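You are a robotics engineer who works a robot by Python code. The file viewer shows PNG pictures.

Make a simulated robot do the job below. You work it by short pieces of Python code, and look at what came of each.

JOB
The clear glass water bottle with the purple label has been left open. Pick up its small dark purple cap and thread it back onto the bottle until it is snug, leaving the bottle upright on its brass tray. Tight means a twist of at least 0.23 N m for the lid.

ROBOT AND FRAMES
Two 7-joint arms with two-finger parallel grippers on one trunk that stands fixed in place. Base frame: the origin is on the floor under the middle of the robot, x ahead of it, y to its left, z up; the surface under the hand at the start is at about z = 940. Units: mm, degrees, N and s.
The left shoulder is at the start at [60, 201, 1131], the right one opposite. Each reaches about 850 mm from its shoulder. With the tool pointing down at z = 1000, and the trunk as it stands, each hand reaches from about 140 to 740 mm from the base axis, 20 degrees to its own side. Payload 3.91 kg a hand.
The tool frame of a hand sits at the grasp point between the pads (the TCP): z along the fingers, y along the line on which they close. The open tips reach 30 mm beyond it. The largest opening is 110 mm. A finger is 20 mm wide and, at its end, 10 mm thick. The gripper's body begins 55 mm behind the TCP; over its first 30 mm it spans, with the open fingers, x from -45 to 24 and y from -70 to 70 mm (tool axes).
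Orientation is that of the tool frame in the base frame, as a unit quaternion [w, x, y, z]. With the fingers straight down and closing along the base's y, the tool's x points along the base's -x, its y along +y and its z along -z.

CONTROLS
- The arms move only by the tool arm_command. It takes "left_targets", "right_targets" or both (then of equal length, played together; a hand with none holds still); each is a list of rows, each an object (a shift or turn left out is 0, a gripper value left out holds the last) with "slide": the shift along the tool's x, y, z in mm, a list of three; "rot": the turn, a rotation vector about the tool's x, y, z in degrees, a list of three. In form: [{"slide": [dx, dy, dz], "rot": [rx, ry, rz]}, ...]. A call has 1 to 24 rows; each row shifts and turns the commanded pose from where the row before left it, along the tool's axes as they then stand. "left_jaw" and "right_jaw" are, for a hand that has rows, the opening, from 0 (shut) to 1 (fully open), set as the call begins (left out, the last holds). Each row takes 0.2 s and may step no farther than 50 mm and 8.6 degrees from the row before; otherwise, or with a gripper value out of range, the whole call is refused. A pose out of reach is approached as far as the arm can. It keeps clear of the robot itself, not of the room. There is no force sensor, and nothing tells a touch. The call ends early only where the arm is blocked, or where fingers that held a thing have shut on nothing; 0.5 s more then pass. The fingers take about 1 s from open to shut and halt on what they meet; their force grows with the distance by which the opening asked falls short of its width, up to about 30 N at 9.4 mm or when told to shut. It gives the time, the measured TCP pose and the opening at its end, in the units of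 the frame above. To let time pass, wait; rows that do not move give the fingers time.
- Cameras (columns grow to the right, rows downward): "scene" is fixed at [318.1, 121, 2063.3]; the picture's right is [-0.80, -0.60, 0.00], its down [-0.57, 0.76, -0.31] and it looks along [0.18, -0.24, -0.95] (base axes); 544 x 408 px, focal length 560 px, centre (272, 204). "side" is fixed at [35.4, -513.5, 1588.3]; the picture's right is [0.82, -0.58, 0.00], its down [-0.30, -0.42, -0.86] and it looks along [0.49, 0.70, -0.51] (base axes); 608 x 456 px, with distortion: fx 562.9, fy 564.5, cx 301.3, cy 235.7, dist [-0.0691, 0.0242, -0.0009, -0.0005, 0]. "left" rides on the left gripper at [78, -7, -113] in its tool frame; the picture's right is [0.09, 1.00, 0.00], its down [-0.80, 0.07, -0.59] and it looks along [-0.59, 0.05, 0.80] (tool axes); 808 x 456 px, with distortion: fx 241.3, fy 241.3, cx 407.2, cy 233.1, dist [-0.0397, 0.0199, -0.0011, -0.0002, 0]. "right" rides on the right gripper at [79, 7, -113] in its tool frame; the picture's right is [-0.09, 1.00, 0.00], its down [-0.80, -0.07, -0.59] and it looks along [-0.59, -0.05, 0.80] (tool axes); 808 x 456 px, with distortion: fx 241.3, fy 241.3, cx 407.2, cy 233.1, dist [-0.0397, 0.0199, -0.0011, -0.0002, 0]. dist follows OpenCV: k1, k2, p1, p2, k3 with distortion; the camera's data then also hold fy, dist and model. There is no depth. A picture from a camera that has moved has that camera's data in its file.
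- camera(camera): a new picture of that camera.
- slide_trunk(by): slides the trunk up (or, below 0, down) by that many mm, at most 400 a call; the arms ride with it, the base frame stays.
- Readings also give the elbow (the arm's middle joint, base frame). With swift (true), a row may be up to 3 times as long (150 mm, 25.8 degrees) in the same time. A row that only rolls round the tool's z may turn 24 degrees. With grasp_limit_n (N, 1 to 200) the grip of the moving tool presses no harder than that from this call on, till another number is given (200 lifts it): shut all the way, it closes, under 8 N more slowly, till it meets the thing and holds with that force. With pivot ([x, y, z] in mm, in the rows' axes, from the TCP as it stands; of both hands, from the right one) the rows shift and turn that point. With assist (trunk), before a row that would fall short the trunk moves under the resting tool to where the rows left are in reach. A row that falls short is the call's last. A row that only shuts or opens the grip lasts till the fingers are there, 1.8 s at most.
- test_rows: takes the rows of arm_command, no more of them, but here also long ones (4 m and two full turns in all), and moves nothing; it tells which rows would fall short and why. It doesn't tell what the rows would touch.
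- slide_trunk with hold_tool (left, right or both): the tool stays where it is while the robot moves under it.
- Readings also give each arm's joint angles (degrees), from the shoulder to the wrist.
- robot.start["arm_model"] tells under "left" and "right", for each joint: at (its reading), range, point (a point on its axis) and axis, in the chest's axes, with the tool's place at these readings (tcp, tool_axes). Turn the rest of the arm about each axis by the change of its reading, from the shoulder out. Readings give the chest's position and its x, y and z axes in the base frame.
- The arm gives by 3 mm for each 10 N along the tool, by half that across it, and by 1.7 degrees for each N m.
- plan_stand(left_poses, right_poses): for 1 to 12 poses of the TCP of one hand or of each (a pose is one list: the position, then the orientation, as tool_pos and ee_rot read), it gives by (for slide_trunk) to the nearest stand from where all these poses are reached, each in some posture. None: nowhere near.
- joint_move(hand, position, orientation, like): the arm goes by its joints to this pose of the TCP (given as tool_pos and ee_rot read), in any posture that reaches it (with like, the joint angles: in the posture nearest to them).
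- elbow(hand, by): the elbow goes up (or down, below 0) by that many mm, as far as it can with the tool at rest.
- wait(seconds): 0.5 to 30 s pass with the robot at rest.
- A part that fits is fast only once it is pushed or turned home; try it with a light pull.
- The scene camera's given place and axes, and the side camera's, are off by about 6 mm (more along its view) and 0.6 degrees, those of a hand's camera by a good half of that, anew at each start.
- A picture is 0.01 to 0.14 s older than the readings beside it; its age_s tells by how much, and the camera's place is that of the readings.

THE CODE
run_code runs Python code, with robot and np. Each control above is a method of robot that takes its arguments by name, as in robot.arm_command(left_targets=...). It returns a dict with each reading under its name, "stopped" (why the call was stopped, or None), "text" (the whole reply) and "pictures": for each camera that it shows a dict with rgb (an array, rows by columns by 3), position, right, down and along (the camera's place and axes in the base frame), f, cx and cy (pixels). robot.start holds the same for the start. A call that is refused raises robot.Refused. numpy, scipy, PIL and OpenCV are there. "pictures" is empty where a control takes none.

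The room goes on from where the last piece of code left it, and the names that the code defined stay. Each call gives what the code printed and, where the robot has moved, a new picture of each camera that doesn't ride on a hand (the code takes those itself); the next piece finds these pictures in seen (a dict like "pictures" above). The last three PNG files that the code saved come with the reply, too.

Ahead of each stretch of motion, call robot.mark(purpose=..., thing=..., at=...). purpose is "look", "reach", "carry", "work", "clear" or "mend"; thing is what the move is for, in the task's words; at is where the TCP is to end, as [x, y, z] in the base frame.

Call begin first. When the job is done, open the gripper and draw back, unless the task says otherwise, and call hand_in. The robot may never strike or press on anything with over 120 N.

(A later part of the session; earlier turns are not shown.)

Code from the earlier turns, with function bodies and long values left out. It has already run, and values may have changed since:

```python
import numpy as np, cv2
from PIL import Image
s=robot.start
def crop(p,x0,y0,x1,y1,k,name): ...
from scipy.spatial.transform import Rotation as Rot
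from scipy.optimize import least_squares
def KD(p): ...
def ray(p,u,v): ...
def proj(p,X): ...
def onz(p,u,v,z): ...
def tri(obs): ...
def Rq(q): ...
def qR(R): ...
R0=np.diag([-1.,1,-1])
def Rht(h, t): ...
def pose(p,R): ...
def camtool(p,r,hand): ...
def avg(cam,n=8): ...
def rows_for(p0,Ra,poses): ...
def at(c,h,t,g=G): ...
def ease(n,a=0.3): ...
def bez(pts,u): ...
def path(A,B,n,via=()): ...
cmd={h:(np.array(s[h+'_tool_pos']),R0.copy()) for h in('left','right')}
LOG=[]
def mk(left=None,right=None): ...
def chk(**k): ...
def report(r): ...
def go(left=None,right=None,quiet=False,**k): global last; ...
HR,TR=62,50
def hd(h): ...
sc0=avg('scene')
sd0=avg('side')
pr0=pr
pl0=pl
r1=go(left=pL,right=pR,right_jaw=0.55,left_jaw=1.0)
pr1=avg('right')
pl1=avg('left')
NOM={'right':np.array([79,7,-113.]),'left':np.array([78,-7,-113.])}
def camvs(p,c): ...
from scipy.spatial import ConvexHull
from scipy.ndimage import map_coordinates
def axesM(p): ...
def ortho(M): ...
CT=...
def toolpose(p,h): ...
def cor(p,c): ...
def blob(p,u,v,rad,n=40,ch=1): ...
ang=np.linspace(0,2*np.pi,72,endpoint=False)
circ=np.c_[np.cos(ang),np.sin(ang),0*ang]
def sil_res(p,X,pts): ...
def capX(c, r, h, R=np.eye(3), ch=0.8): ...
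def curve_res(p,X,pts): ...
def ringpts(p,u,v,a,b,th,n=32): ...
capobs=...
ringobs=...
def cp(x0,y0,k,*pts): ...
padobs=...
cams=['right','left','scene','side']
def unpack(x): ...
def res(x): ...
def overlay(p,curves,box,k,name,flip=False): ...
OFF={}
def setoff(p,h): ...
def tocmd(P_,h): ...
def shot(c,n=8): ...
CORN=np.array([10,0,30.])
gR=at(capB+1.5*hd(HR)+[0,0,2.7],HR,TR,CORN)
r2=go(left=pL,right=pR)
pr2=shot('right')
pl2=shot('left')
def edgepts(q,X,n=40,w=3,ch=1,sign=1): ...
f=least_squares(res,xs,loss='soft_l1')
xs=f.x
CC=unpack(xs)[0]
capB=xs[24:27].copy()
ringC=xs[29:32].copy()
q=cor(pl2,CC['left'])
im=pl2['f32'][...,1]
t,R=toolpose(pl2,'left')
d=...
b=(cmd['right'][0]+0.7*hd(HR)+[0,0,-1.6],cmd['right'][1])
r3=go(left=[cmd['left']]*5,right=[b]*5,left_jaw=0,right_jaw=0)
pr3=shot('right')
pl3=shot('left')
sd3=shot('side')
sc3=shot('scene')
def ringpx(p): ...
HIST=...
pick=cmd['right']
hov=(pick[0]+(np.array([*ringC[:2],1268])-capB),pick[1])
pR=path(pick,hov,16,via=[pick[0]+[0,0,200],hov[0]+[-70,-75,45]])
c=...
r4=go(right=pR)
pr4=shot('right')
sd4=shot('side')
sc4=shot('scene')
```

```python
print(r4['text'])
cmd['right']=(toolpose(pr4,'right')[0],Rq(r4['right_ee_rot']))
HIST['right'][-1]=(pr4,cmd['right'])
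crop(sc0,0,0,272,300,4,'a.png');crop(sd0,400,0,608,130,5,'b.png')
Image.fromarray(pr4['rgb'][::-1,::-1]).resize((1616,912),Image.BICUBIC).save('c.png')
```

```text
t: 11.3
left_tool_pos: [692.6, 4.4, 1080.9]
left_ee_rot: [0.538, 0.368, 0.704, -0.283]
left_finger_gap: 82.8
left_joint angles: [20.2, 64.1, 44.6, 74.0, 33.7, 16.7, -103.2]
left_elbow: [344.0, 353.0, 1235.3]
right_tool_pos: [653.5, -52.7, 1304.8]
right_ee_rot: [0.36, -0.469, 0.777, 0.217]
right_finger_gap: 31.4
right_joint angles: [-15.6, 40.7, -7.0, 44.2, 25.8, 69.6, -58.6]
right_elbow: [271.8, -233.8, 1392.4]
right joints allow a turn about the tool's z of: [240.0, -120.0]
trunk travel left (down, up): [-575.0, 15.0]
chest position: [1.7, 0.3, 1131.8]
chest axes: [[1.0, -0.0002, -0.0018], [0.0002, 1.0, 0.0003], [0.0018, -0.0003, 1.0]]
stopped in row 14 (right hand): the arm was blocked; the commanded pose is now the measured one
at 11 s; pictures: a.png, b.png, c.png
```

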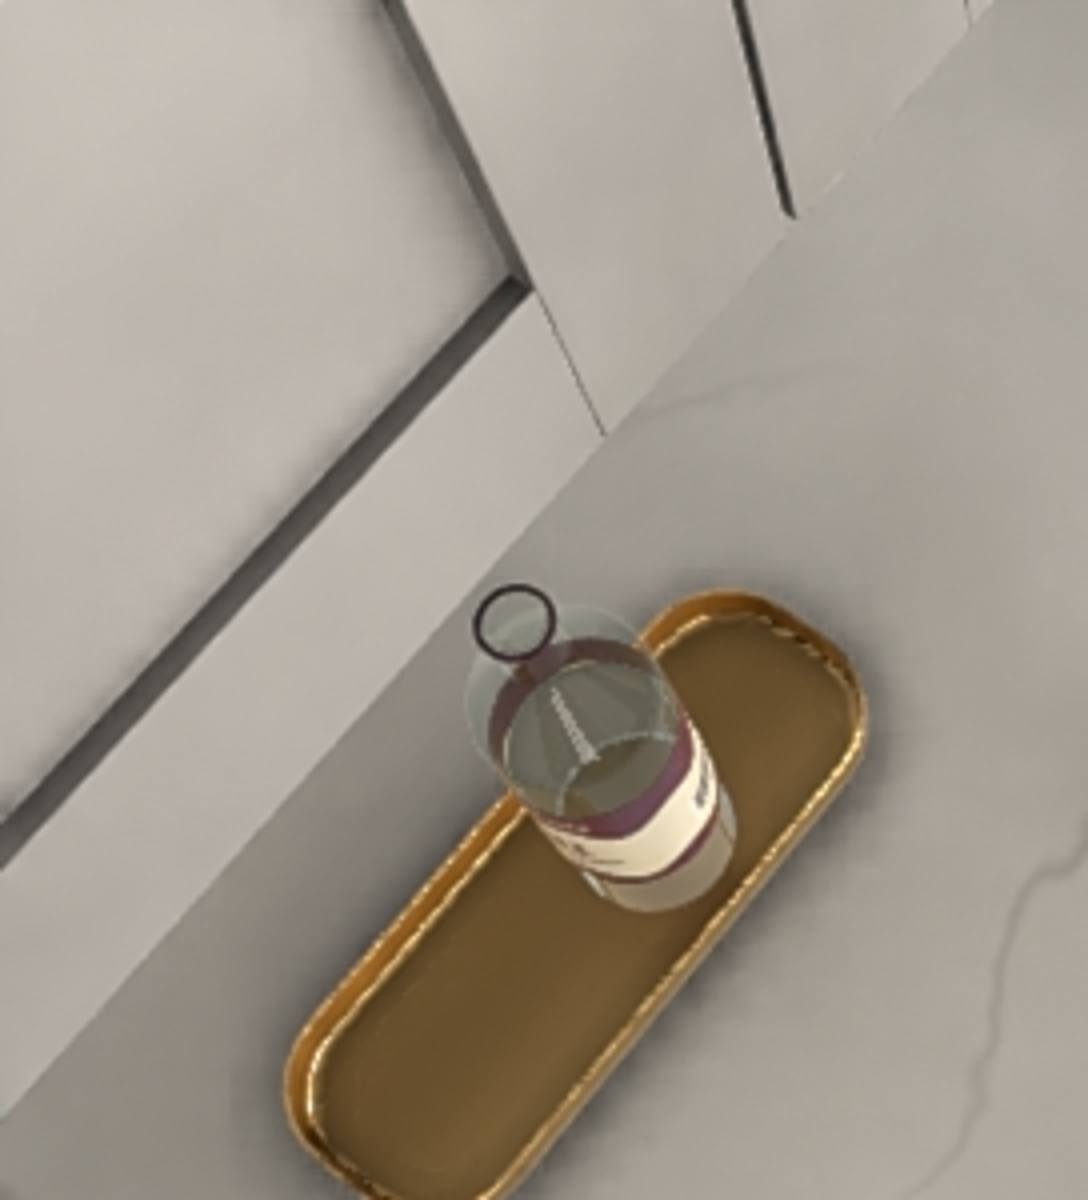

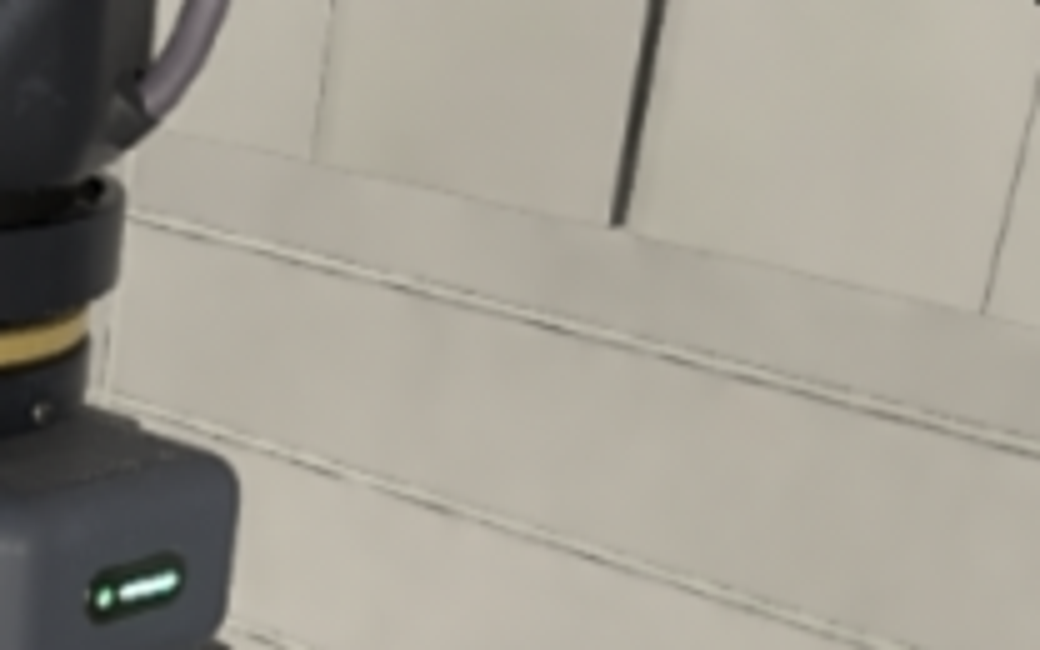

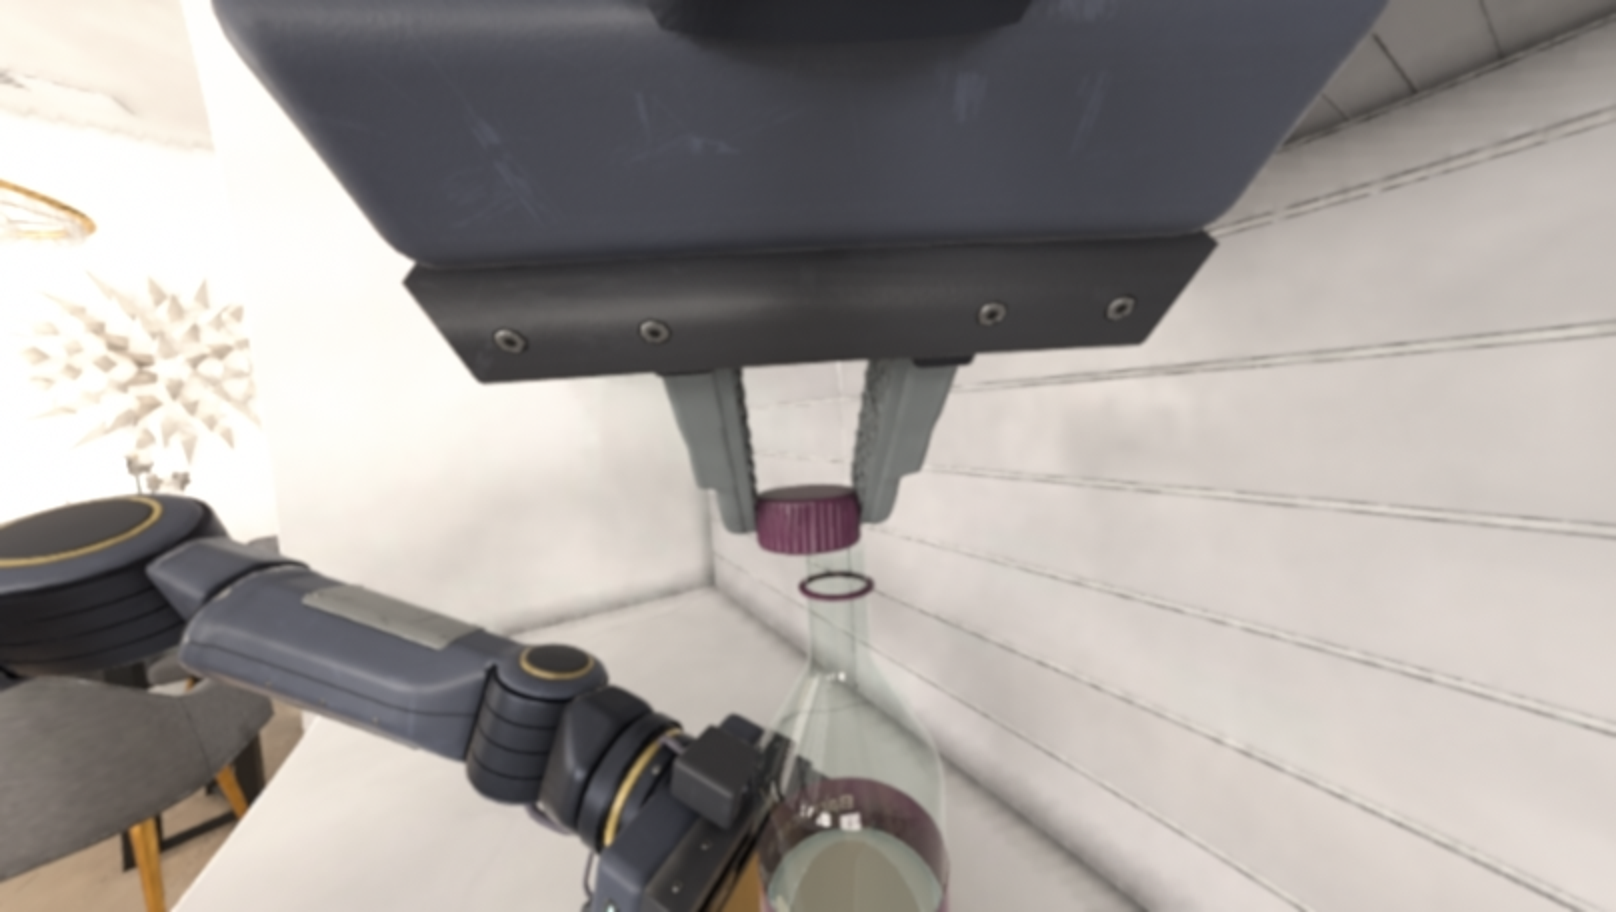

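```python
qs,qd=cor(sc0,CC['scene']),cor(sd0,CC['side'])
for a,b in zip(cp(0,0,4,(604,435),(793,217),(971,25)),cp(400,0,5,(314,162),(616,226),(985,314))):
    print(tri([(qs,*a),(qd,*b)]))
AM=s['arm_model']
def fk(h,q,chest=np.array([1.7,0.3,1131.3])):
    m=AM[h];pts=np.array(m['point']+[m['tcp']],float);ax=np.array(m['axis'],float);Rt=np.array(m['tool_axes']).T
    for i in range(7):
        Q=Rot.from_rotvec(ax[i]/np.linalg.norm(ax[i])*(q[i]-m['at'][i]),degrees=True).as_matrix()
        pts[i+1:]=(pts[i+1:]-pts[i])@Q.T+pts[i];ax[i+1:]=ax[i+1:]@Q.T;Rt=Q@Rt
    return pts+chest,ax,Rt
pts,ax,Rt=fk('right',r4['right_joint angles']);print(pts,ax)
def cyl(c,a,r,l0,l1):
    u=np.cross(a,[0.3,0.2,1]);u/=np.linalg.norm(u);v=np.cross(a,u)
    return np.vstack([c+a*l+r*(np.outer(np.cos(ang),u)+np.outer(np.sin(ang),v)) for l in(l0,l1)])
def box(t,R,xr,yr,zr):
    X=[]
    for u in np.linspace(0,1,15):
        for i in(0,1):
            for j in(0,1):
                X+=[[xr[0]+u*(xr[1]-xr[0]),yr[i],zr[j]],[xr[i],yr[0]+u*(yr[1]-yr[0]),zr[j]],[xr[i],yr[j],zr[0]+u*(zr[1]-zr[0])]]
    return np.array(X)@R.T+t
def handmodel(pts,ax,R):
    t=pts[7]
    return [cyl(pts[5],ax[5],30,-35,35),box(t,R,(-22,22),(-62,62),(-100,-55)),box(t,R,(-45,-20),(-20,20),(-105,-60)),cyl(t,R[:,2],36,-140,-110)]
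overlay(cor(sc4,CC['scene']),handmodel(pts,ax,Rt),(110,0,310,170),6,'a.png')
pl_,al_,Rl_=fk('left',r4['left_joint angles'])
overlay(cor(sd3,CC['side']),handmodel(pl_,al_,Rl_),(280,150,470,290),6,'b.png')
overlay(cor(pr4,CC['right']),handmodel(pl_,al_,Rl_),(380,0,660,170),4,'c.png',True)
```

```text
(array([ 620.91,  -32.45, 1443.25]), [np.float64(0.7000499587243659), np.float64(0.7000499587244561)])
(array([ 620.48, -123.19, 1444.96]), [np.float64(1.9057214592483565), np.float64(1.905721459248227)])
(array([ 620.34, -213.08, 1443.6 ]), [np.float64(0.9040428574156683), np.float64(0.9040428574159678)])
[[  60.9  -146.1   980.4 ]
 [  60.8  -201.3  1131.5 ]
 [ 124.48 -210.96 1209.86]
 [ 273.01 -233.56 1392.71]
 [ 370.64 -219.3  1407.72]
 [ 578.19 -189.22 1439.76]
 [ 603.31 -141.95 1394.66]
 [ 651.6   -50.83 1307.54]] [[ 0.    0.34 -0.94]
 [-0.27  0.9   0.33]
 [ 0.63 -0.1   0.77]
 [-0.18  0.95  0.26]
 [ 0.98  0.14  0.15]
 [-0.21  0.73  0.65]
 [ 0.36  0.68 -0.64]]
at 11 s; pictures: a.png, b.png, c.png
```

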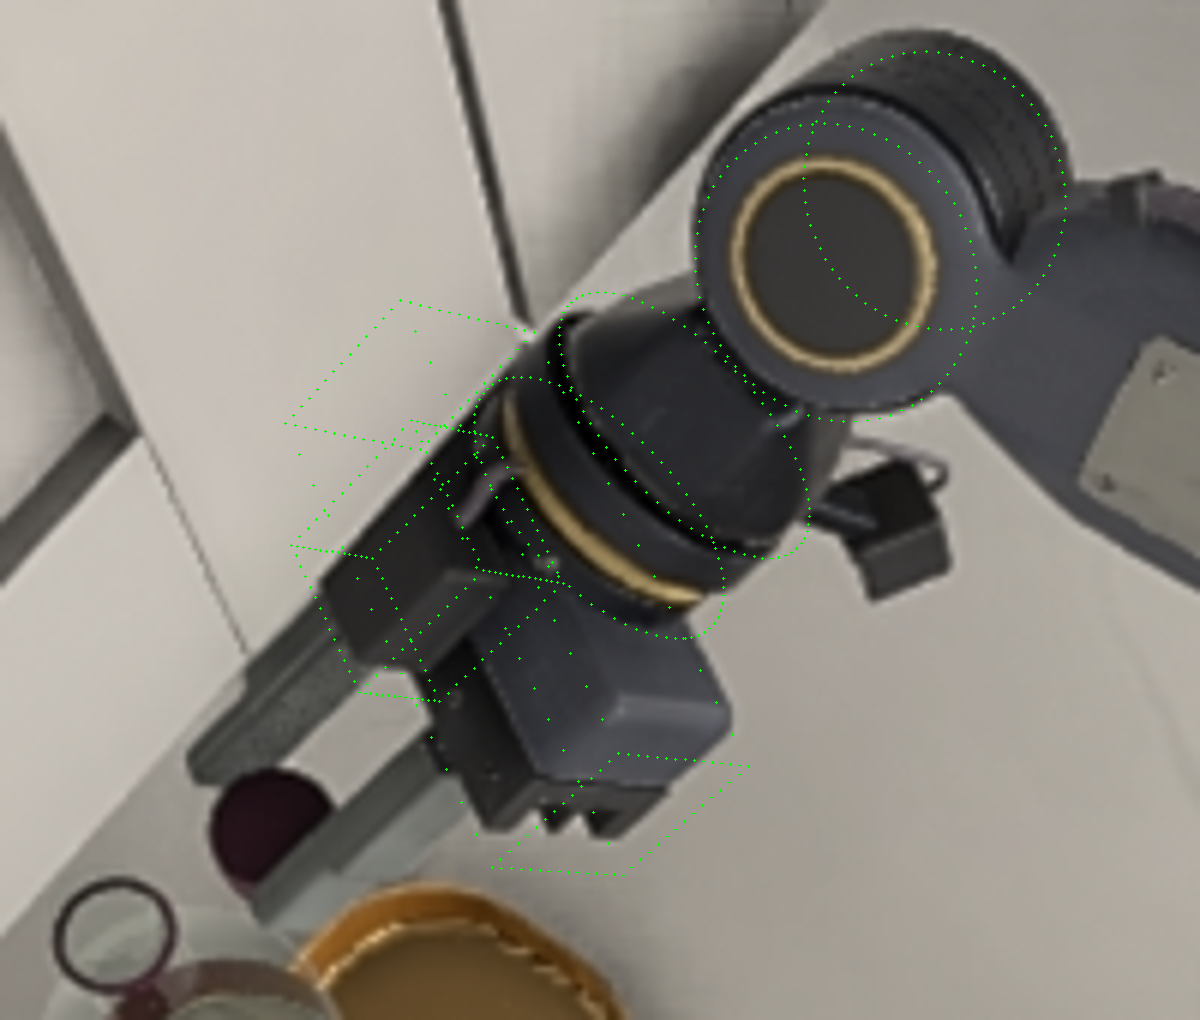

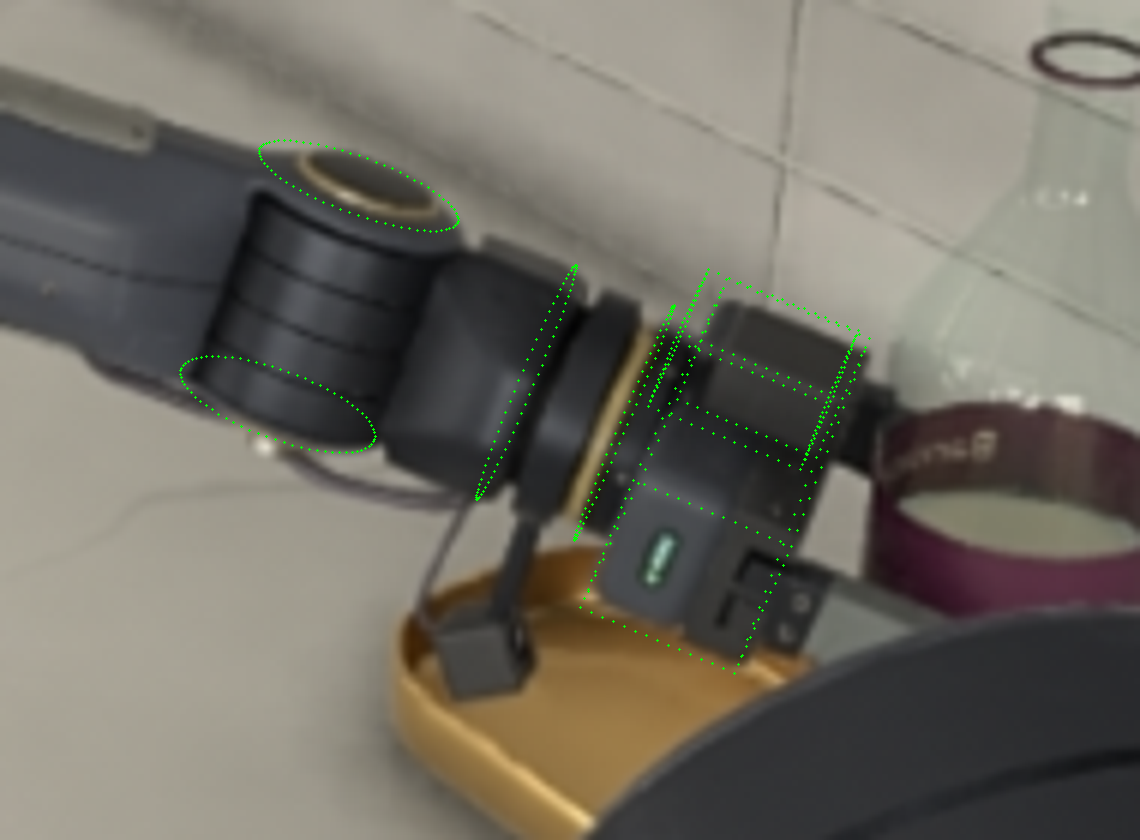

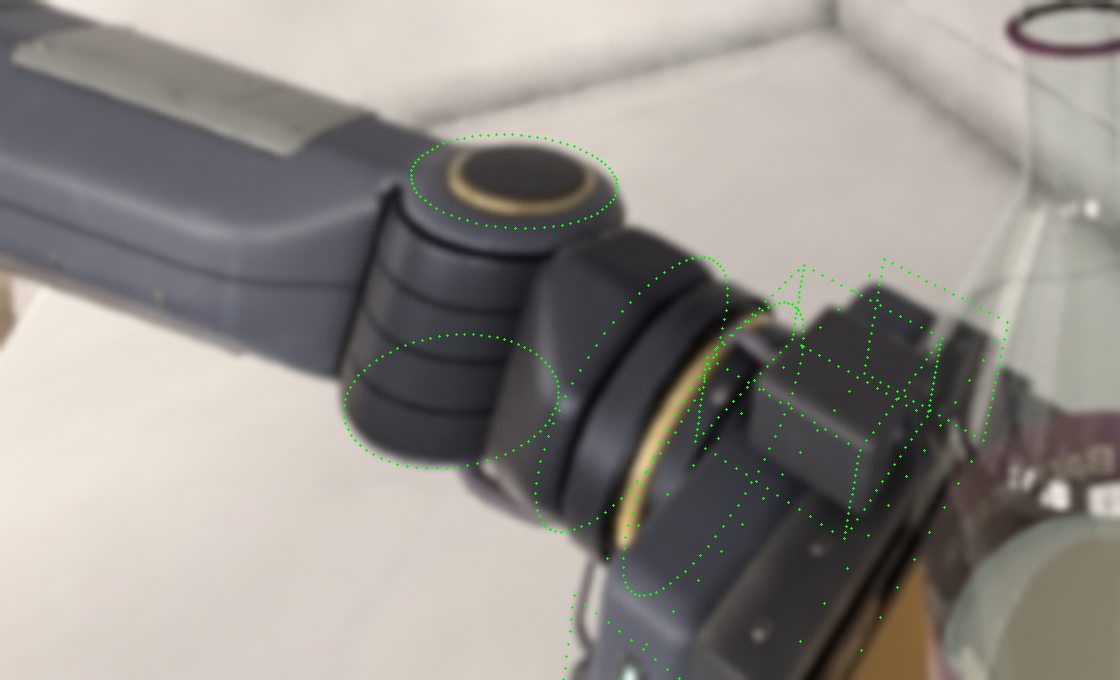

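```python
def clear(P_):
    t,R=P_;w=t-205*R[:,2]
    dist=lambda X:np.hypot(np.maximum(620-X[:,0],0),np.maximum(1443-X[:,2],0)).min()
    X=np.vstack([box(t,R,(-24,24),(-70,70),(-100,-55)),box(t,R,(-45,-20),(-20,20),(-105,-55)),cyl(t,R[:,2],40,-175,-110)])
    return round(min(dist(w[None])-47,dist(X)),1)
off0=np.mean([p['position']-c[0]-c[1]@NOM['right'] for p,c in HIST['right'][:4]],0)
Gc=pick[1].T@(capB-(pick[0]+off0)); upT=pick[1].T@[0,0,1.]
print('cap bottom in tool',Gc,upT)
# present pose: position from the readings, orientation between the last commanded and the read one
tm=(2*toolpose(pr4,'right')[0]+np.array(r4['right_tool_pos']))/3
cmd['right']=(tm,ortho(pick[1]+toolpose(pr4,'right')[1]));HIST['right'][-1]=(pr4,cmd['right'])
def Rz(a): return Rot.from_euler('z',a,degrees=True).as_matrix()
H1=37
Rh=Rz(H1-HR)@pick[1];hov=(np.array([*ringC[:2],1262.])+[-.5,.3,0]-Rh@Gc,Rh)
pR=path(cmd['right'],hov,8)
print(clear(cmd['right']),[clear(p) for p in pR],[(p+R@Gc).round() for p,R in pR]);chk(right=pR)
robot.mark(purpose='mend',thing='small dark purple cap',at=[float(x) for x in hov[0]])
r5=go(right=pR)
pr5=shot('right');sd5=shot('side');sc5=shot('scene');HIST['right'].append((pr5,cmd['right']))
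setoff(pr5,'right')
overlay(cor(pr5,CC['right']),[circ[::3]*14.45+ringC,circ[::3]*13+[*ringC[:2],1254]],(340,110,480,240),7,'a.png',True)
crop(sc5,90,110,170,190,11,'c.png')
```

```text
cap bottom in tool [12.25 -0.1  30.42] [-0.77 -0.01 -0.64]
-5.8 [np.float64(-4.2), np.float64(-0.2), np.float64(4.3), np.float64(8.4), np.float64(12.1), np.float64(15.3), np.float64(17.5), np.float64(18.3)] [array([ 662.,  -37., 1275.]), array([ 667.,  -32., 1273.]), array([ 673.,  -25., 1271.]), array([ 678.,  -19., 1269.]), array([ 684.,  -13., 1267.]), array([ 690.,   -7., 1265.]), array([ 694.,   -3., 1263.]), array([ 696.,   -1., 1262.])]
right_targets 8 8.62157008185729 3.9876152641904135
every row is in reach
t 13.4 stopped None chest [4.0, 0.8, 1130.6]
  left [693.1, 5.1, 1081.2] err [-0.54  1.04 -0.25] [-0.15  0.03 -0.16] gap 82.8 [20.2, 64.1, 44.8, 74.0, 33.6, 16.6, -103.3] [344.6, 348.6, 1231.5]
  right [683.6, -7.0, 1290.7] err [ 0.2   2.84 -0.24] [-0.27  0.35  0.05] gap 31.4 [-30.2, 41.7, -19.5, 51.9, 16.4, 48.1, -31.2] [256.5, -182.2, 1406.9]
right off [ 0.13  0.99 -0.3 ] [-0.21  0.18  0.09]
at 13 s; pictures: scene, side, a.png, c.png
```

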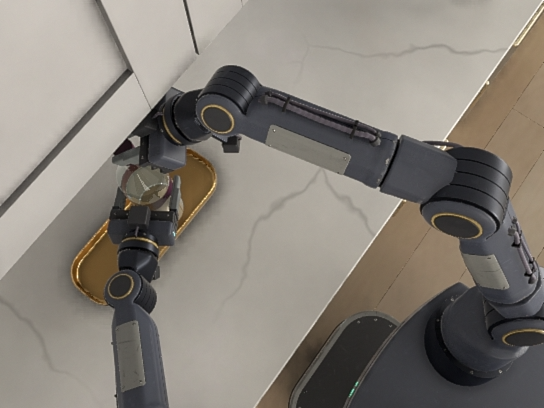

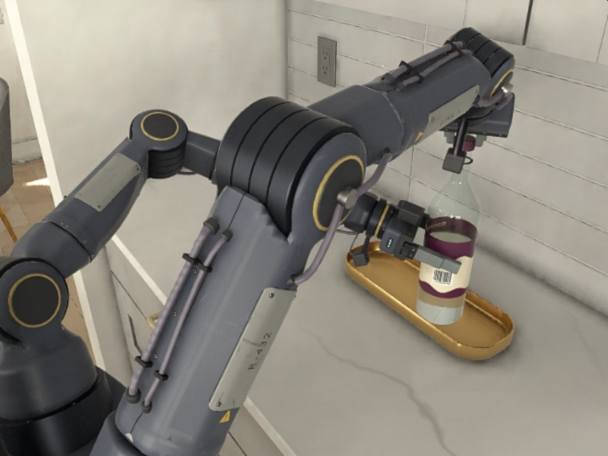

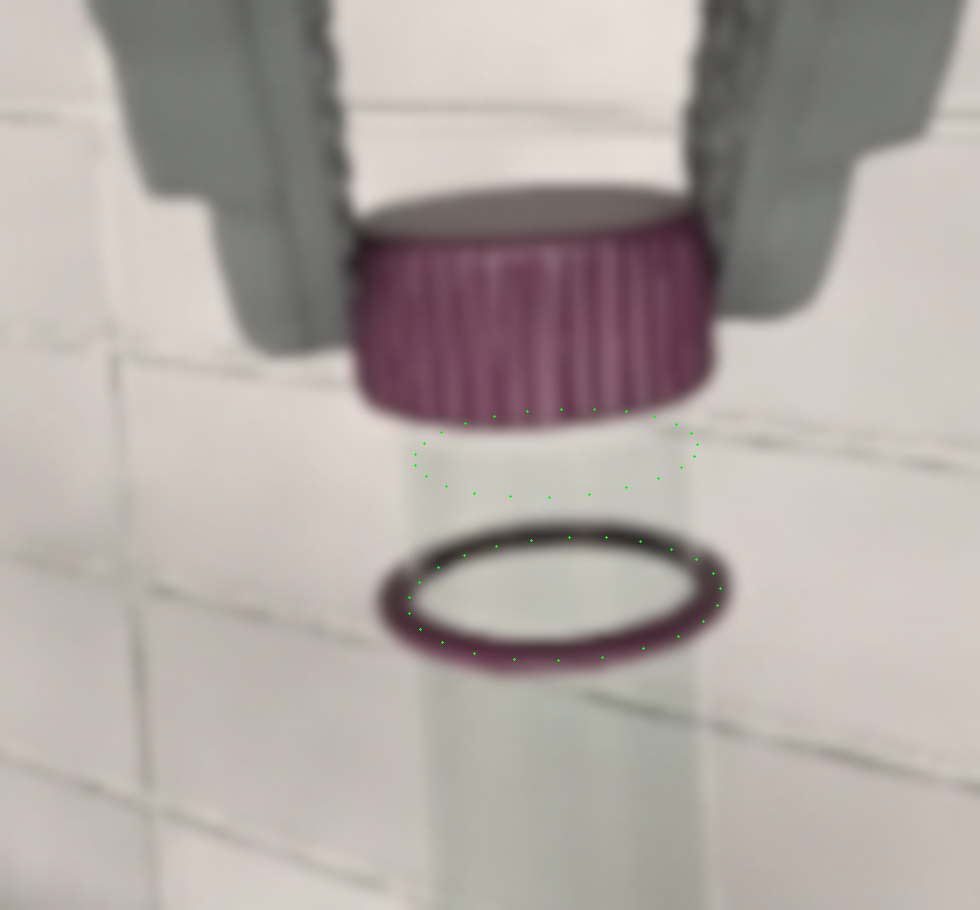

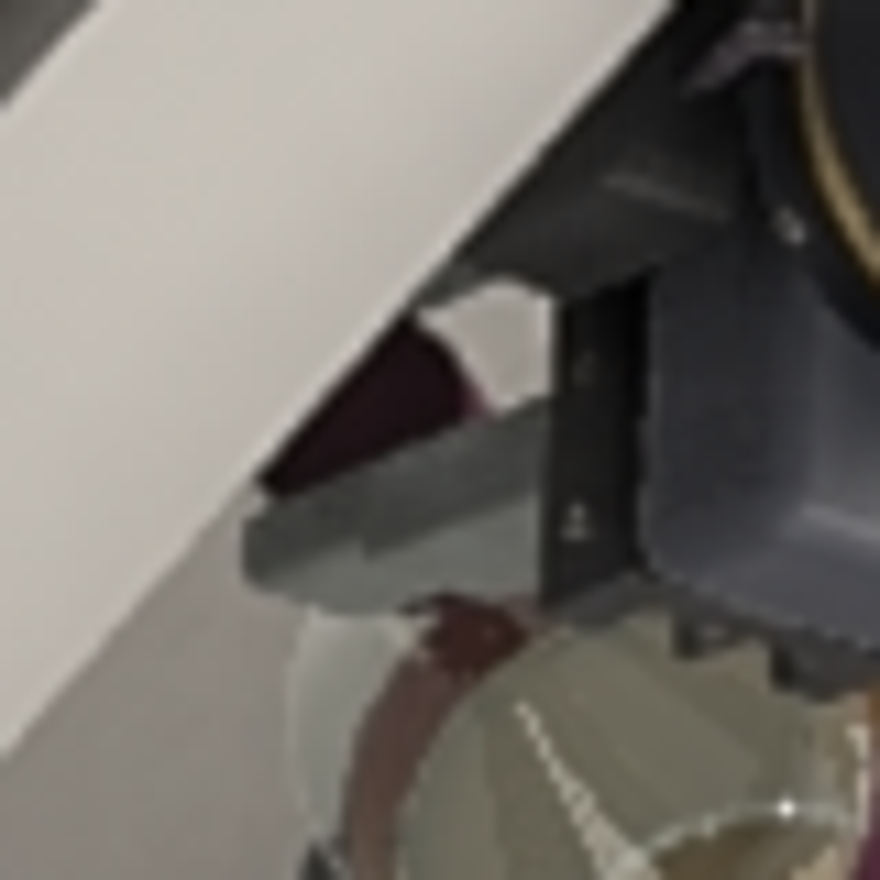

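```python
def ringmid(q,c,r=14.5,n=36,w=4.5):
    out=[];im=q['f32'][...,1]
    for a in np.linspace(0,2*np.pi,n,endpoint=False):
        X=np.array([[np.cos(b),np.sin(b),0] for b in(a-.02,a,a+.02)])*r+c;uv=proj(q,X);d=uv[2]-uv[0];nn=np.array([d[1],-d[0]])/np.linalg.norm(d)
        m=uv[1]
        for it in range(2):
            L=m+np.outer(np.arange(-w,w,.05),nn);g=np.gradient(map_coordinates(im,[L[:,1],L[:,0]],order=3))
            m=(L[np.argmin(g)]+L[np.argmax(g)])/2
        out.append(m)
    return np.array(out)
def fitring(q,c,r,w=4.5):
    for it in range(2):
        pts=ringmid(q,c,r,w=w);c=least_squares(lambda x:sil_res(q,circ*r+x,pts),c,loss='soft_l1',f_scale=.3).x
    return c,pts
c4,rp4=fitring(cor(pr4,CC['right']),ringC,14.6,3.5);c5,rp5=fitring(cor(pr5,CC['right']),ringC,14.6);print(c4,c5)
def upR(u): return Rot.align_vectors([u],[[0,0,1.]])[0].as_matrix()
t5,R5=toolpose(pr5,'right')
cp5=edgepts(cor(pr5,CC['right']),capX(t5+R5@Gc,16.2,15.5),n=60)
uc=cp5.mean(0);keep=(abs(cp5[:,0]-uc[0])<22)|(cp5[:,1]<uc[1]-5-0.08*(cp5[:,0]-uc[0]));cp5=cp5[keep]
t4,R4=toolpose(pr4,'right')
cs4=edgepts(cor(sc4,CC['scene']),capX(t4+R4@Gc,16.2,15.5),n=30,w=2.5)
k=(cs4+.5-[90,110])*11;cs4=cs4[(k[:,0]-830)*.7+(k[:,1]-275)*.71<-25];print(len(cs4))
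stops=[(p,c,'right',0 if i<4 else 1) for i,(p,c) in enumerate(HIST['right'][:6])]+[(p,c,'left',2) for p,c in HIST['left'][:4]]
reads={id(p):r[h+'_tool_pos'] for (p,c,h,e),r in zip(stops,[s,r1,r2,r3,r4,r5,s,r1,r2,r3])}
def camfrom(p,h,t,R):
    q=dict(p);q['position']=t+R@NOM[h];q['right'],q['down'],q['along']=(R@CT[h]).T;return q
rv=lambda v:Rot.from_rotvec(v,degrees=True).as_matrix()
lg=lambda M:Rot.from_matrix(M).as_rotvec(degrees=True)
def res2(x,full=False):
    C,cb,cr,chh,rg,rr,pw,pz,pg=unpack(x);out=[];E=x[36:54].reshape(3,6);D=x[54:114].reshape(10,6);dg=x[114:117]
    PP={};TP={}
    for (p,c,h,e),d in zip(stops,D):
        t=c[0]+E[e,:3]+d[:3];R=rv(d[3:]+E[e,3:])@c[1];TP[id(p)]=(t,R);PP[id(p)]=cor(camfrom(p,h,t,R),C[h])
        tm,Rm=toolpose(p,h)
        out+=[d[:3]/.35,d[3:]/.08,(t+R@NOM[h]-p['position'])/.6,lg(R@Rm.T)/.18,(t-reads[id(p)])/1.2]
    out+=[E[0,3:]/.05,E[2,3:]/.05]
    g=lambda p:PP.get(id(p)) or cor(p,C[p['cam']])
    for n in cams:
        sp,sr=(2.2,.22) if n in('left','right') else (5,.6)
        out+= [C[n][:3]/sp,C[n][3:]/sr]
    for p,pts in capobs: out.append(sil_res(g(p),capX(cb,cr,chh),pts)/0.7)
    t,R=TP[id(pr3)];gc=R.T@(cb-t)+dg;Rc=R.T;out.append(dg/[.1,.4,.1])
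    for p,ph,pts in((pr5,pr5,cp5),(sc4,pr4,cs4)):
        t,R=TP[id(ph)];out.append(sil_res(g(p),capX(t+R@gc,cr,chh,R@Rc),pts)/0.7)
    for p,pts in ringobs+[(pr4,rp4),(pr5,rp5)]: out.append(curve_res(g(p),circ*rr+rg,pts)/(0.5 if p['cam']=='right' else 1.0))
    for p,h,gap,sg,px in padobs:
        t,R=TP[id(p)];X=np.array([[a*pw,b*(gap/2+pg),pz] for a,b in sg])@R.T+t
        out.append((proj(g(p),X)-px).ravel()/0.35)
    out.append([(pw-10)/.5,(pz-30)/.5,pg/.6,(cb[2]-940)/5])
    if full:
        t,R=TP[id(pr5)];return np.r_[t+R@gc-rg,gc,R@Rc[:,2]]
    return np.concatenate(out)
f2=least_squares(res2,np.r_[xs,off0,np.zeros(78)],loss='soft_l1',max_nfev=12)
x2=f2.x;print(unpack(x2));print(x2[36:54].reshape(3,6))
Cov=np.linalg.inv(f2.jac.T@f2.jac);v0=res2(x2,True)
J=np.array([(res2(x2+1e-3*e,True)-v0)/1e-3 for e in np.eye(len(x2))]).T
print('cap-ring, gc, up',v0.round(3),np.sqrt(np.diag(J@Cov@J.T)))
crop(sd5,430,115,500,185,12,'b.png')
```

```text
[ 697.18    2.98 1239.35] [ 696.81    0.35 1240.29]
16
({'right': array([ 2.18, -1.73,  0.05, -0.02, -0.2 , -0.11]), 'left': array([-0.5 , -2.97,  2.05,  0.07,  0.26, -0.27]), 'scene': array([ 0.42,  1.06,  2.11, -1.19, -0.19,  0.05]), 'side': array([-0.25,  0.7 ,  3.48, -0.15, -0.22,  0.07])}, array([ 499.46, -201.66,  940.38]), np.float64(16.222404694500394), np.float64(15.379853597092568), array([ 695.53,   -0.79, 1240.67]), np.float64(14.434026931035032), np.float64(9.680498128389889), np.float64(29.61623409687504), np.float64(1.196675460574523))
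[[-1.35 -0.95 -1.03  0.02  0.01 -0.01]
 [ 0.27  0.51 -0.19 -0.1   0.12 -0.06]
 [-0.48 -1.27 -0.14 -0.04 -0.01  0.01]]
cap-ring, gc, up [-0.29  0.4  20.11 13.4   0.12 30.33  0.    0.    1.  ] [0.64 0.45 0.32 0.45 0.22 0.79 0.   0.   0.  ]
at 13 s; pictures: b.png
```

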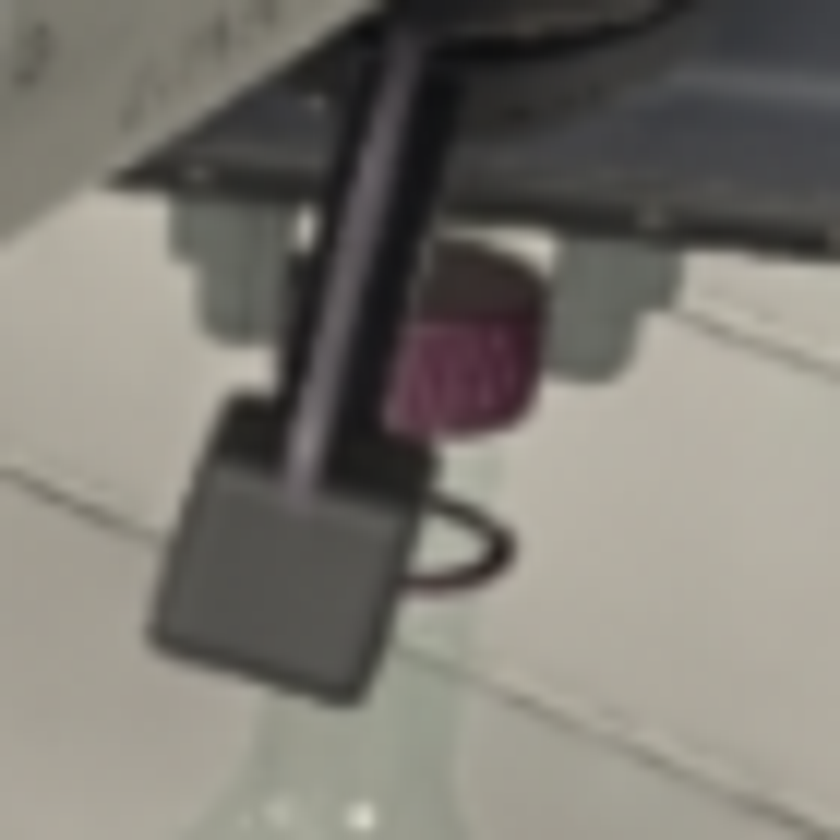

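```python
CC,_,capr,caph,ringC,ringr=unpack(x2)[:6];ringC=ringC.copy();Gc=v0[3:6].copy()
E1=x2[42:48]
cmd['right']=(cmd['right'][0]+E1[:3],rv(E1[3:])@cmd['right'][1])
hov=cmd['right'];print('cap bottom cmd',hov[0]+hov[1]@Gc,'ring',ringC)
def look(name='a.png',n=6):
    p=shot('right',n);q=cor(camfrom(p,'right',*cmd['right']),CC['right']);HIST['right'].append((p,cmd['right']))
    t,R=toolpose(p,'right');print('measured-cmd',t-cmd['right'][0],lg(R@cmd['right'][1].T))
    overlay(q,[circ[::3]*ringr+ringC],(345,140,470,240),8,name,True)
    return p,q
cb=hov[0]+hov[1]@Gc
AX=(cb[:2]-v0[:2]+ringC[:2])/2
seat=(np.array([*AX,cb[2]-15.5])-hov[1]@Gc,hov[1])
robot.mark(purpose='carry',thing='small dark purple cap',at=[float(x) for x in seat[0]])
r6=go(right=path(hov,seat,5))
pr6,q6=look();sd6=shot('side');crop(sd6,430,115,500,185,12,'b.png')
```

```text
cap bottom cmd [ 695.31   -0.61 1260.94] ring [ 695.53   -0.79 1240.67]
t 14.6 stopped None chest [3.9, 0.7, 1130.7]
  left [693.2, 5.2, 1081.2] err [-0.44  1.14 -0.25] [-0.23  0.07 -0.23] gap 82.8 [20.2, 64.1, 44.7, 74.0, 33.6, 16.7, -103.3] [344.6, 348.6, 1231.5]
  right [683.5, -9.4, 1278.5] err [-0.43  0.21  3.25] [ 0.06 -0.12  0.18] gap 31.4 [-29.7, 41.3, -18.9, 54.7, 16.8, 45.4, -32.4] [252.0, -180.8, 1407.9]
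measured-cmd [ 0.28 -0.23  3.01] [ 0.06 -0.09  0.19]
at 15 s; pictures: scene, side, a.png, b.png
```

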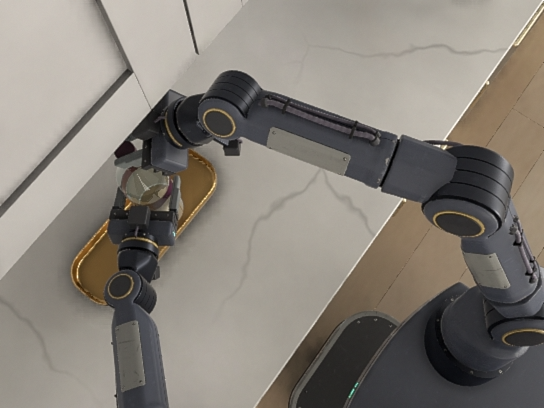

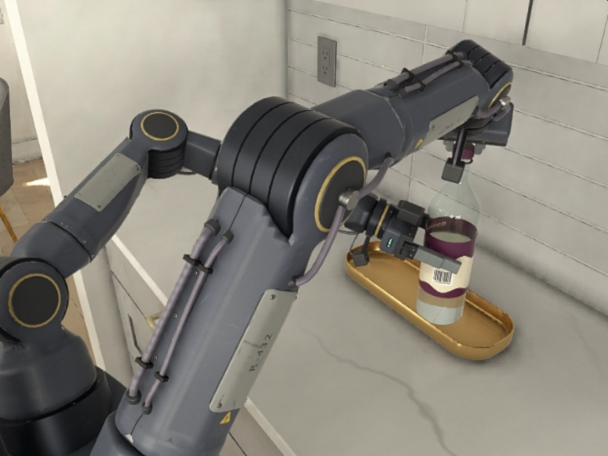

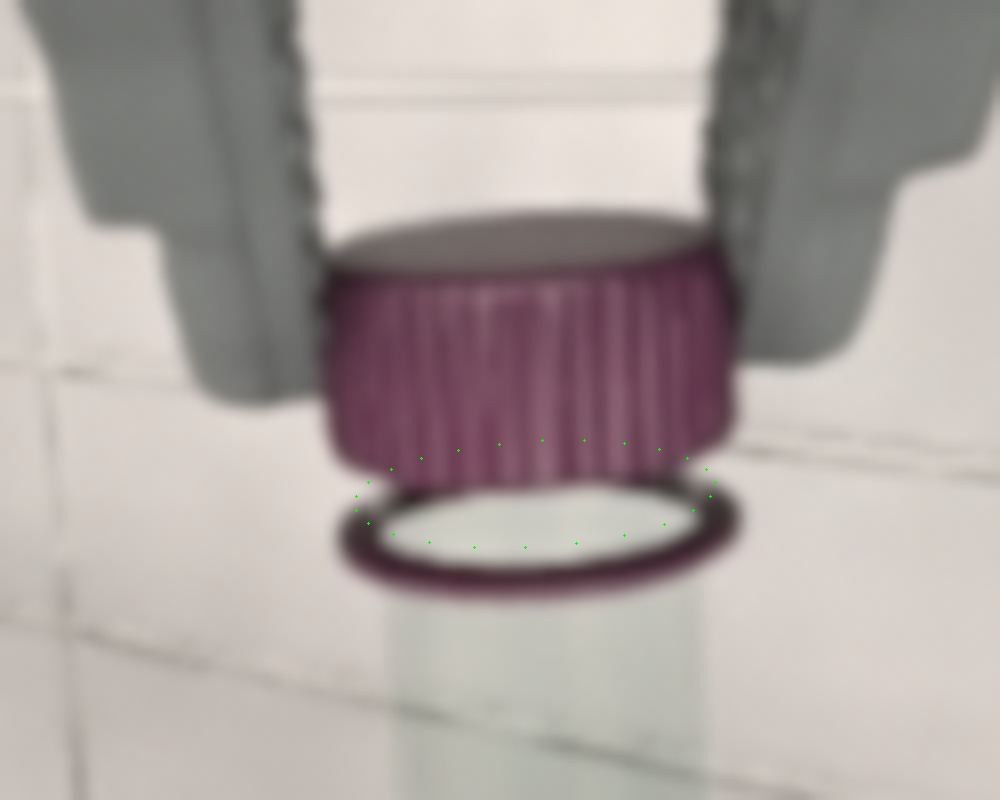

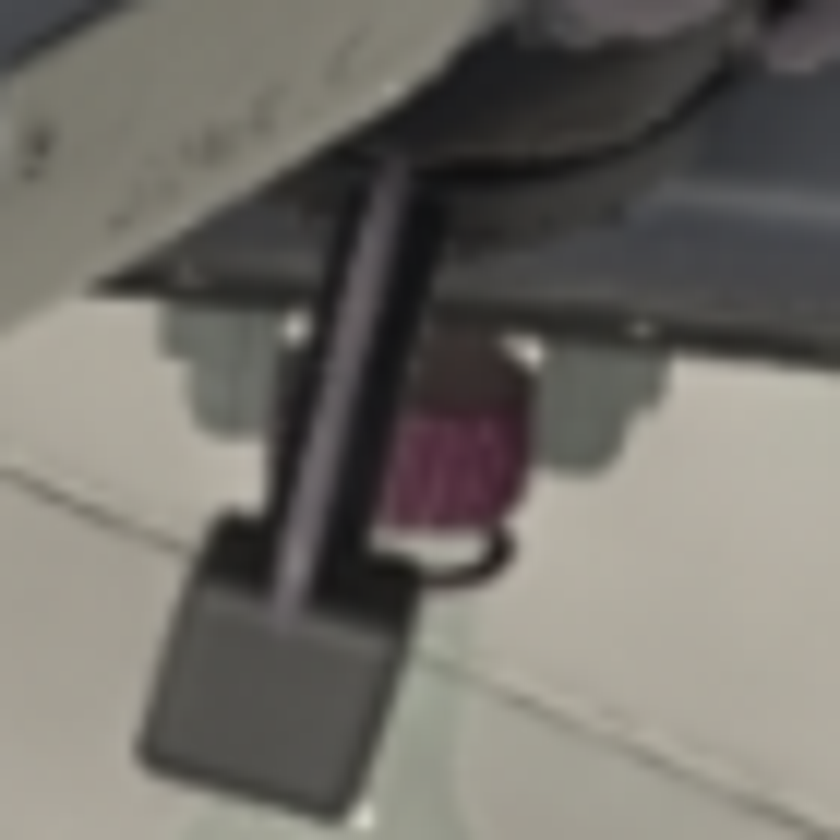

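```python
def turn(A,deg,n,dz=0,dxy=(0,0),ax=None):
    c=np.array([*(AX if ax is None else ax),0])
    return [(c+Rz(deg*u)@(A[0]-c)+np.array([*dxy,dz])*u,Rz(deg*u)@A[1]) for u in ease(n,.2)]
pR=turn(cmd['right'],-75,12,dz=0.5)
print([float(clear(p)) for p in pR]);tt=robot.test_rows(**mk(right=pR))['text'];chk(right=pR)
if 'every row' in tt:
    robot.mark(purpose='work',thing='small dark purple cap',at=[float(x) for x in pR[-1][0]])
    r7=go(right=pR)
    pr7,q7=look();sd7=shot('side');crop(sd7,420,115,500,185,12,'b.png')
```

```text
[27.4, 35.7, 43.6, 48.6, 51.7, 52.7, 51.3, 47.7, 42.3, 33.8, 25.2, 21.6]
right_targets 12 1.8540032846674406 7.31295581224801
every row is in reach
t 17.7 stopped None chest [4.2, 1.3, 1130.6]
  left [693.5, 5.3, 1081.3] err [-0.14  1.24 -0.15] [-0.01  0.34 -0.36] gap 82.8 [19.8, 63.9, 44.2, 73.8, 33.6, 16.9, -102.8] [346.8, 348.9, 1235.6]
  right [685.8, 8.9, 1278.3] err [1.66 0.82 2.55] [0.24 0.26 0.11] gap 31.4 [-40.3, 74.6, -63.9, 5.9, 0.1, 89.2, 57.3] [307.0, -34.2, 1285.8]
measured-cmd [-0.65  0.35  1.09] [0.14 0.3  0.19]
at 18 s; pictures: scene, side, a.png, b.png
```

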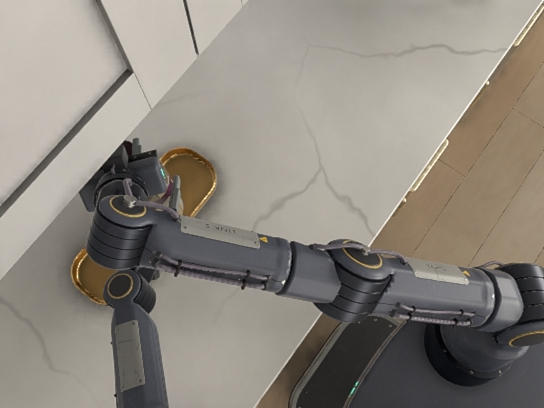

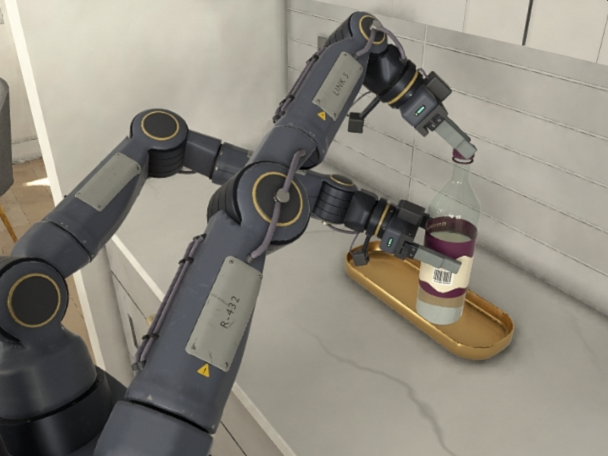

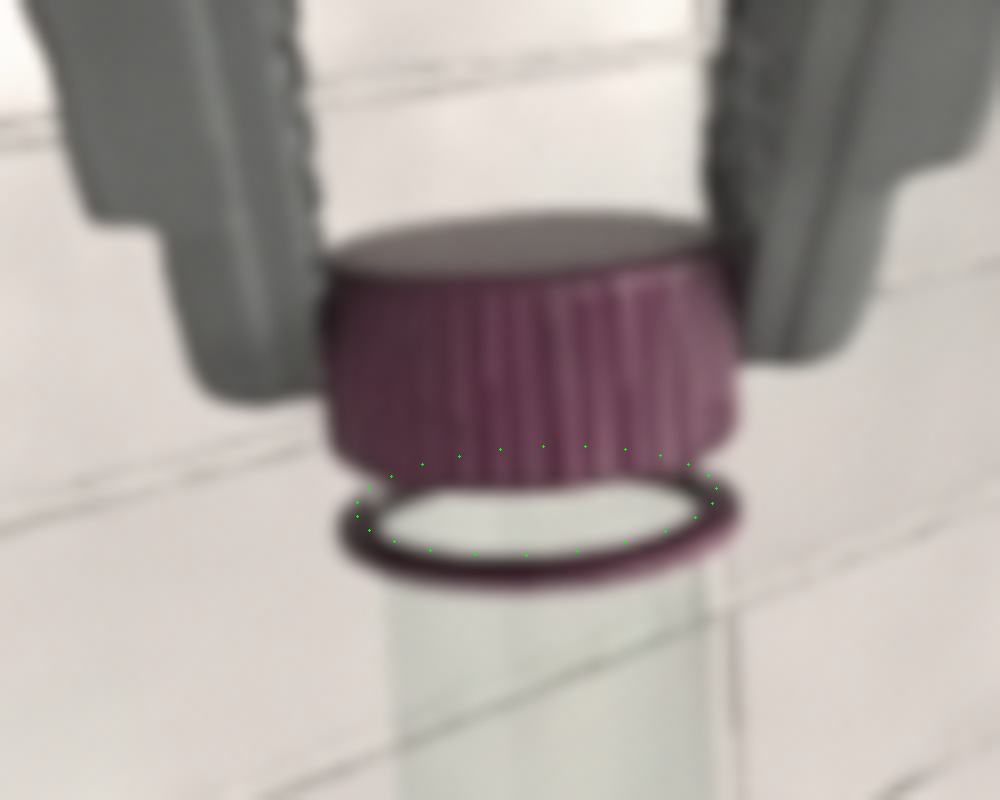

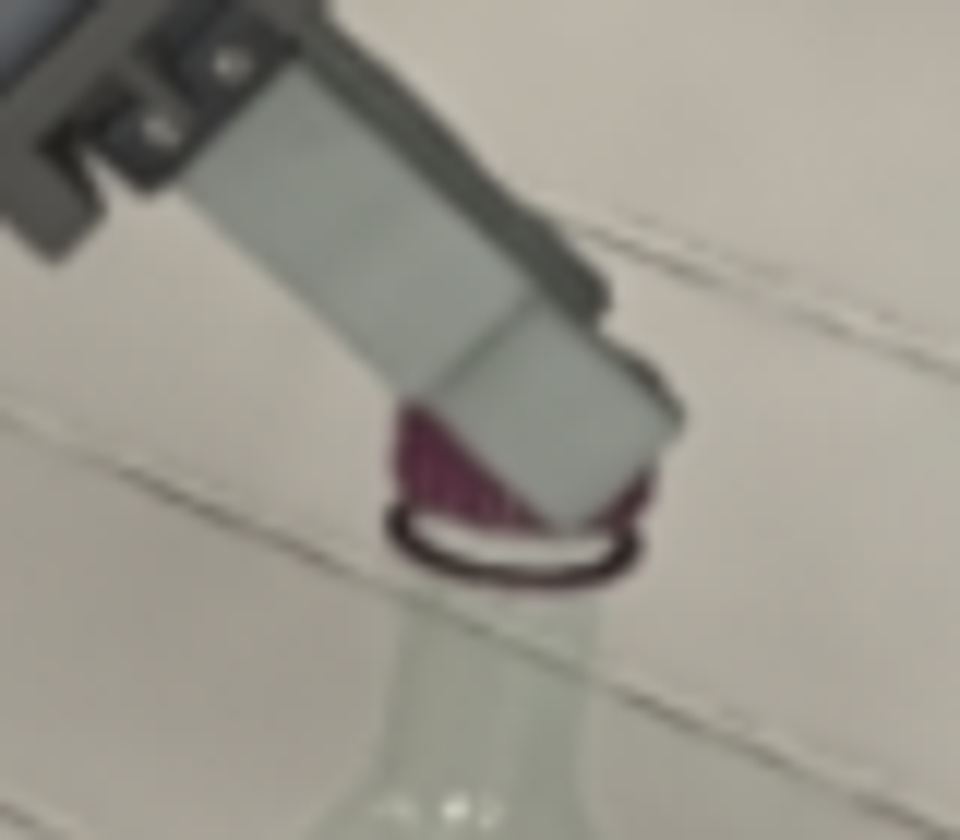

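```python
pl7=shot('left')
def grip(h,t,z,fw=4.): return at(np.array([*AX,z])+fw*hd(h),h,t,CORN)
A=cmd['right'];cn=A[0]+A[1]@CORN;print('corner',cn,(cn-[*AX,0])@hd(-38))
zc=1249.3;T2=70;HA,HB=80,-45
G0=grip(-38,50,cn[2],(cn-[*AX,0])@hd(-38));dp=A[0]-G0[0];dr=lg(A[1]@G0[1].T);print(dp,dr)
pR=[]
for u in ease(18,.2):
    w=min(1,u/0.8);w=w*w*(3-2*w)
    g=grip(-38+(HA+38)*u,50+(T2-50)*w,cn[2]+(zc-cn[2])*w,(cn-[*AX,0])@hd(-38)*(1-w)+4*w)
    pR.append((g[0]+dp*(1-w),rv(dr*(1-w))@g[1]))
print([float(clear(p)) for p in pR]);chk(right=pR)
tst=pR[1::2]+turn(pR[-1],HB-HA,14,dz=-7)
tt=robot.test_rows(**mk(right=tst))['text'];print(tt)
if 'every row' in tt and min(clear(p) for p in pR)>18:
    robot.mark(purpose='reach',thing='small dark purple cap',at=[float(x) for x in pR[-1][0]])
    go(right=[cmd['right']],right_jaw=0.45)
    pr7o=shot('right');pl7o=shot('left')
    r8=go(right=pR)
    pr8,q8=look();sd8=shot('side');crop(sd8,420,115,500,185,12,'b.png')
    overlay(q8,[circ[::3]*ringr+ringC,capX([*AX,1247.6],capr,caph)[::3]],(345,140,470,240),8,'a.png',True)
```

```text
corner [ 697.03   -2.17 1248.76] 1.9384806027120791
[ 0.09 -0.02  0.05] [-0.21  0.39  0.2 ]
[24.3, 31.9, 43.2, 54.5, 65.4, 73.5, 77.1, 80.8, 84.6, 88.3, 86.2, 79.3, 70.8, 62.1, 57.2, 56.9, 56.9, 56.9]
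right_targets 18 2.799580821544079 8.038531885134956
every row is in reach
every row is in reach
t 18.4 stopped None chest [3.4, 0.6, 1129.9]
  left [693.0, 5.6, 1081.2] err [-0.64  1.54 -0.25] [-0.07  0.17 -0.15] gap 82.8 [20.2, 64.0, 44.7, 74.1, 33.6, 16.6, -103.2] [343.8, 352.3, 1236.0]
  right [686.4, 8.1, 1275.5] err [ 2.26  0.02 -0.25] [0.04 0.33 0.02] gap 49.2 [-40.6, 74.4, -64.0, 7.0, 0.1, 88.6, 57.2] [306.7, -32.7, 1289.4]
t 23.0 stopped None chest [4.5, -0.1, 1129.4]
  left [693.8, 5.4, 1080.7] err [ 0.16  1.34 -0.75] [ 0.03  0.22 -0.27] gap 82.8 [20.1, 63.7, 44.5, 74.2, 33.6, 16.6, -103.0] [342.8, 350.5, 1234.4]
  right [692.4, -20.8, 1267.2] err [ 0.44  0.56 -1.76] [0.2  0.2  0.35] gap 49.2 [2.8, 61.5, 40.9, 26.8, 10.3, 75.1, -71.3] [356.3, -270.0, 1277.7]
measured-cmd [ 0.12 -0.67 -0.05] [0.12 0.11 0.36]
at 23 s; pictures: scene, side, b.png, a.png
```

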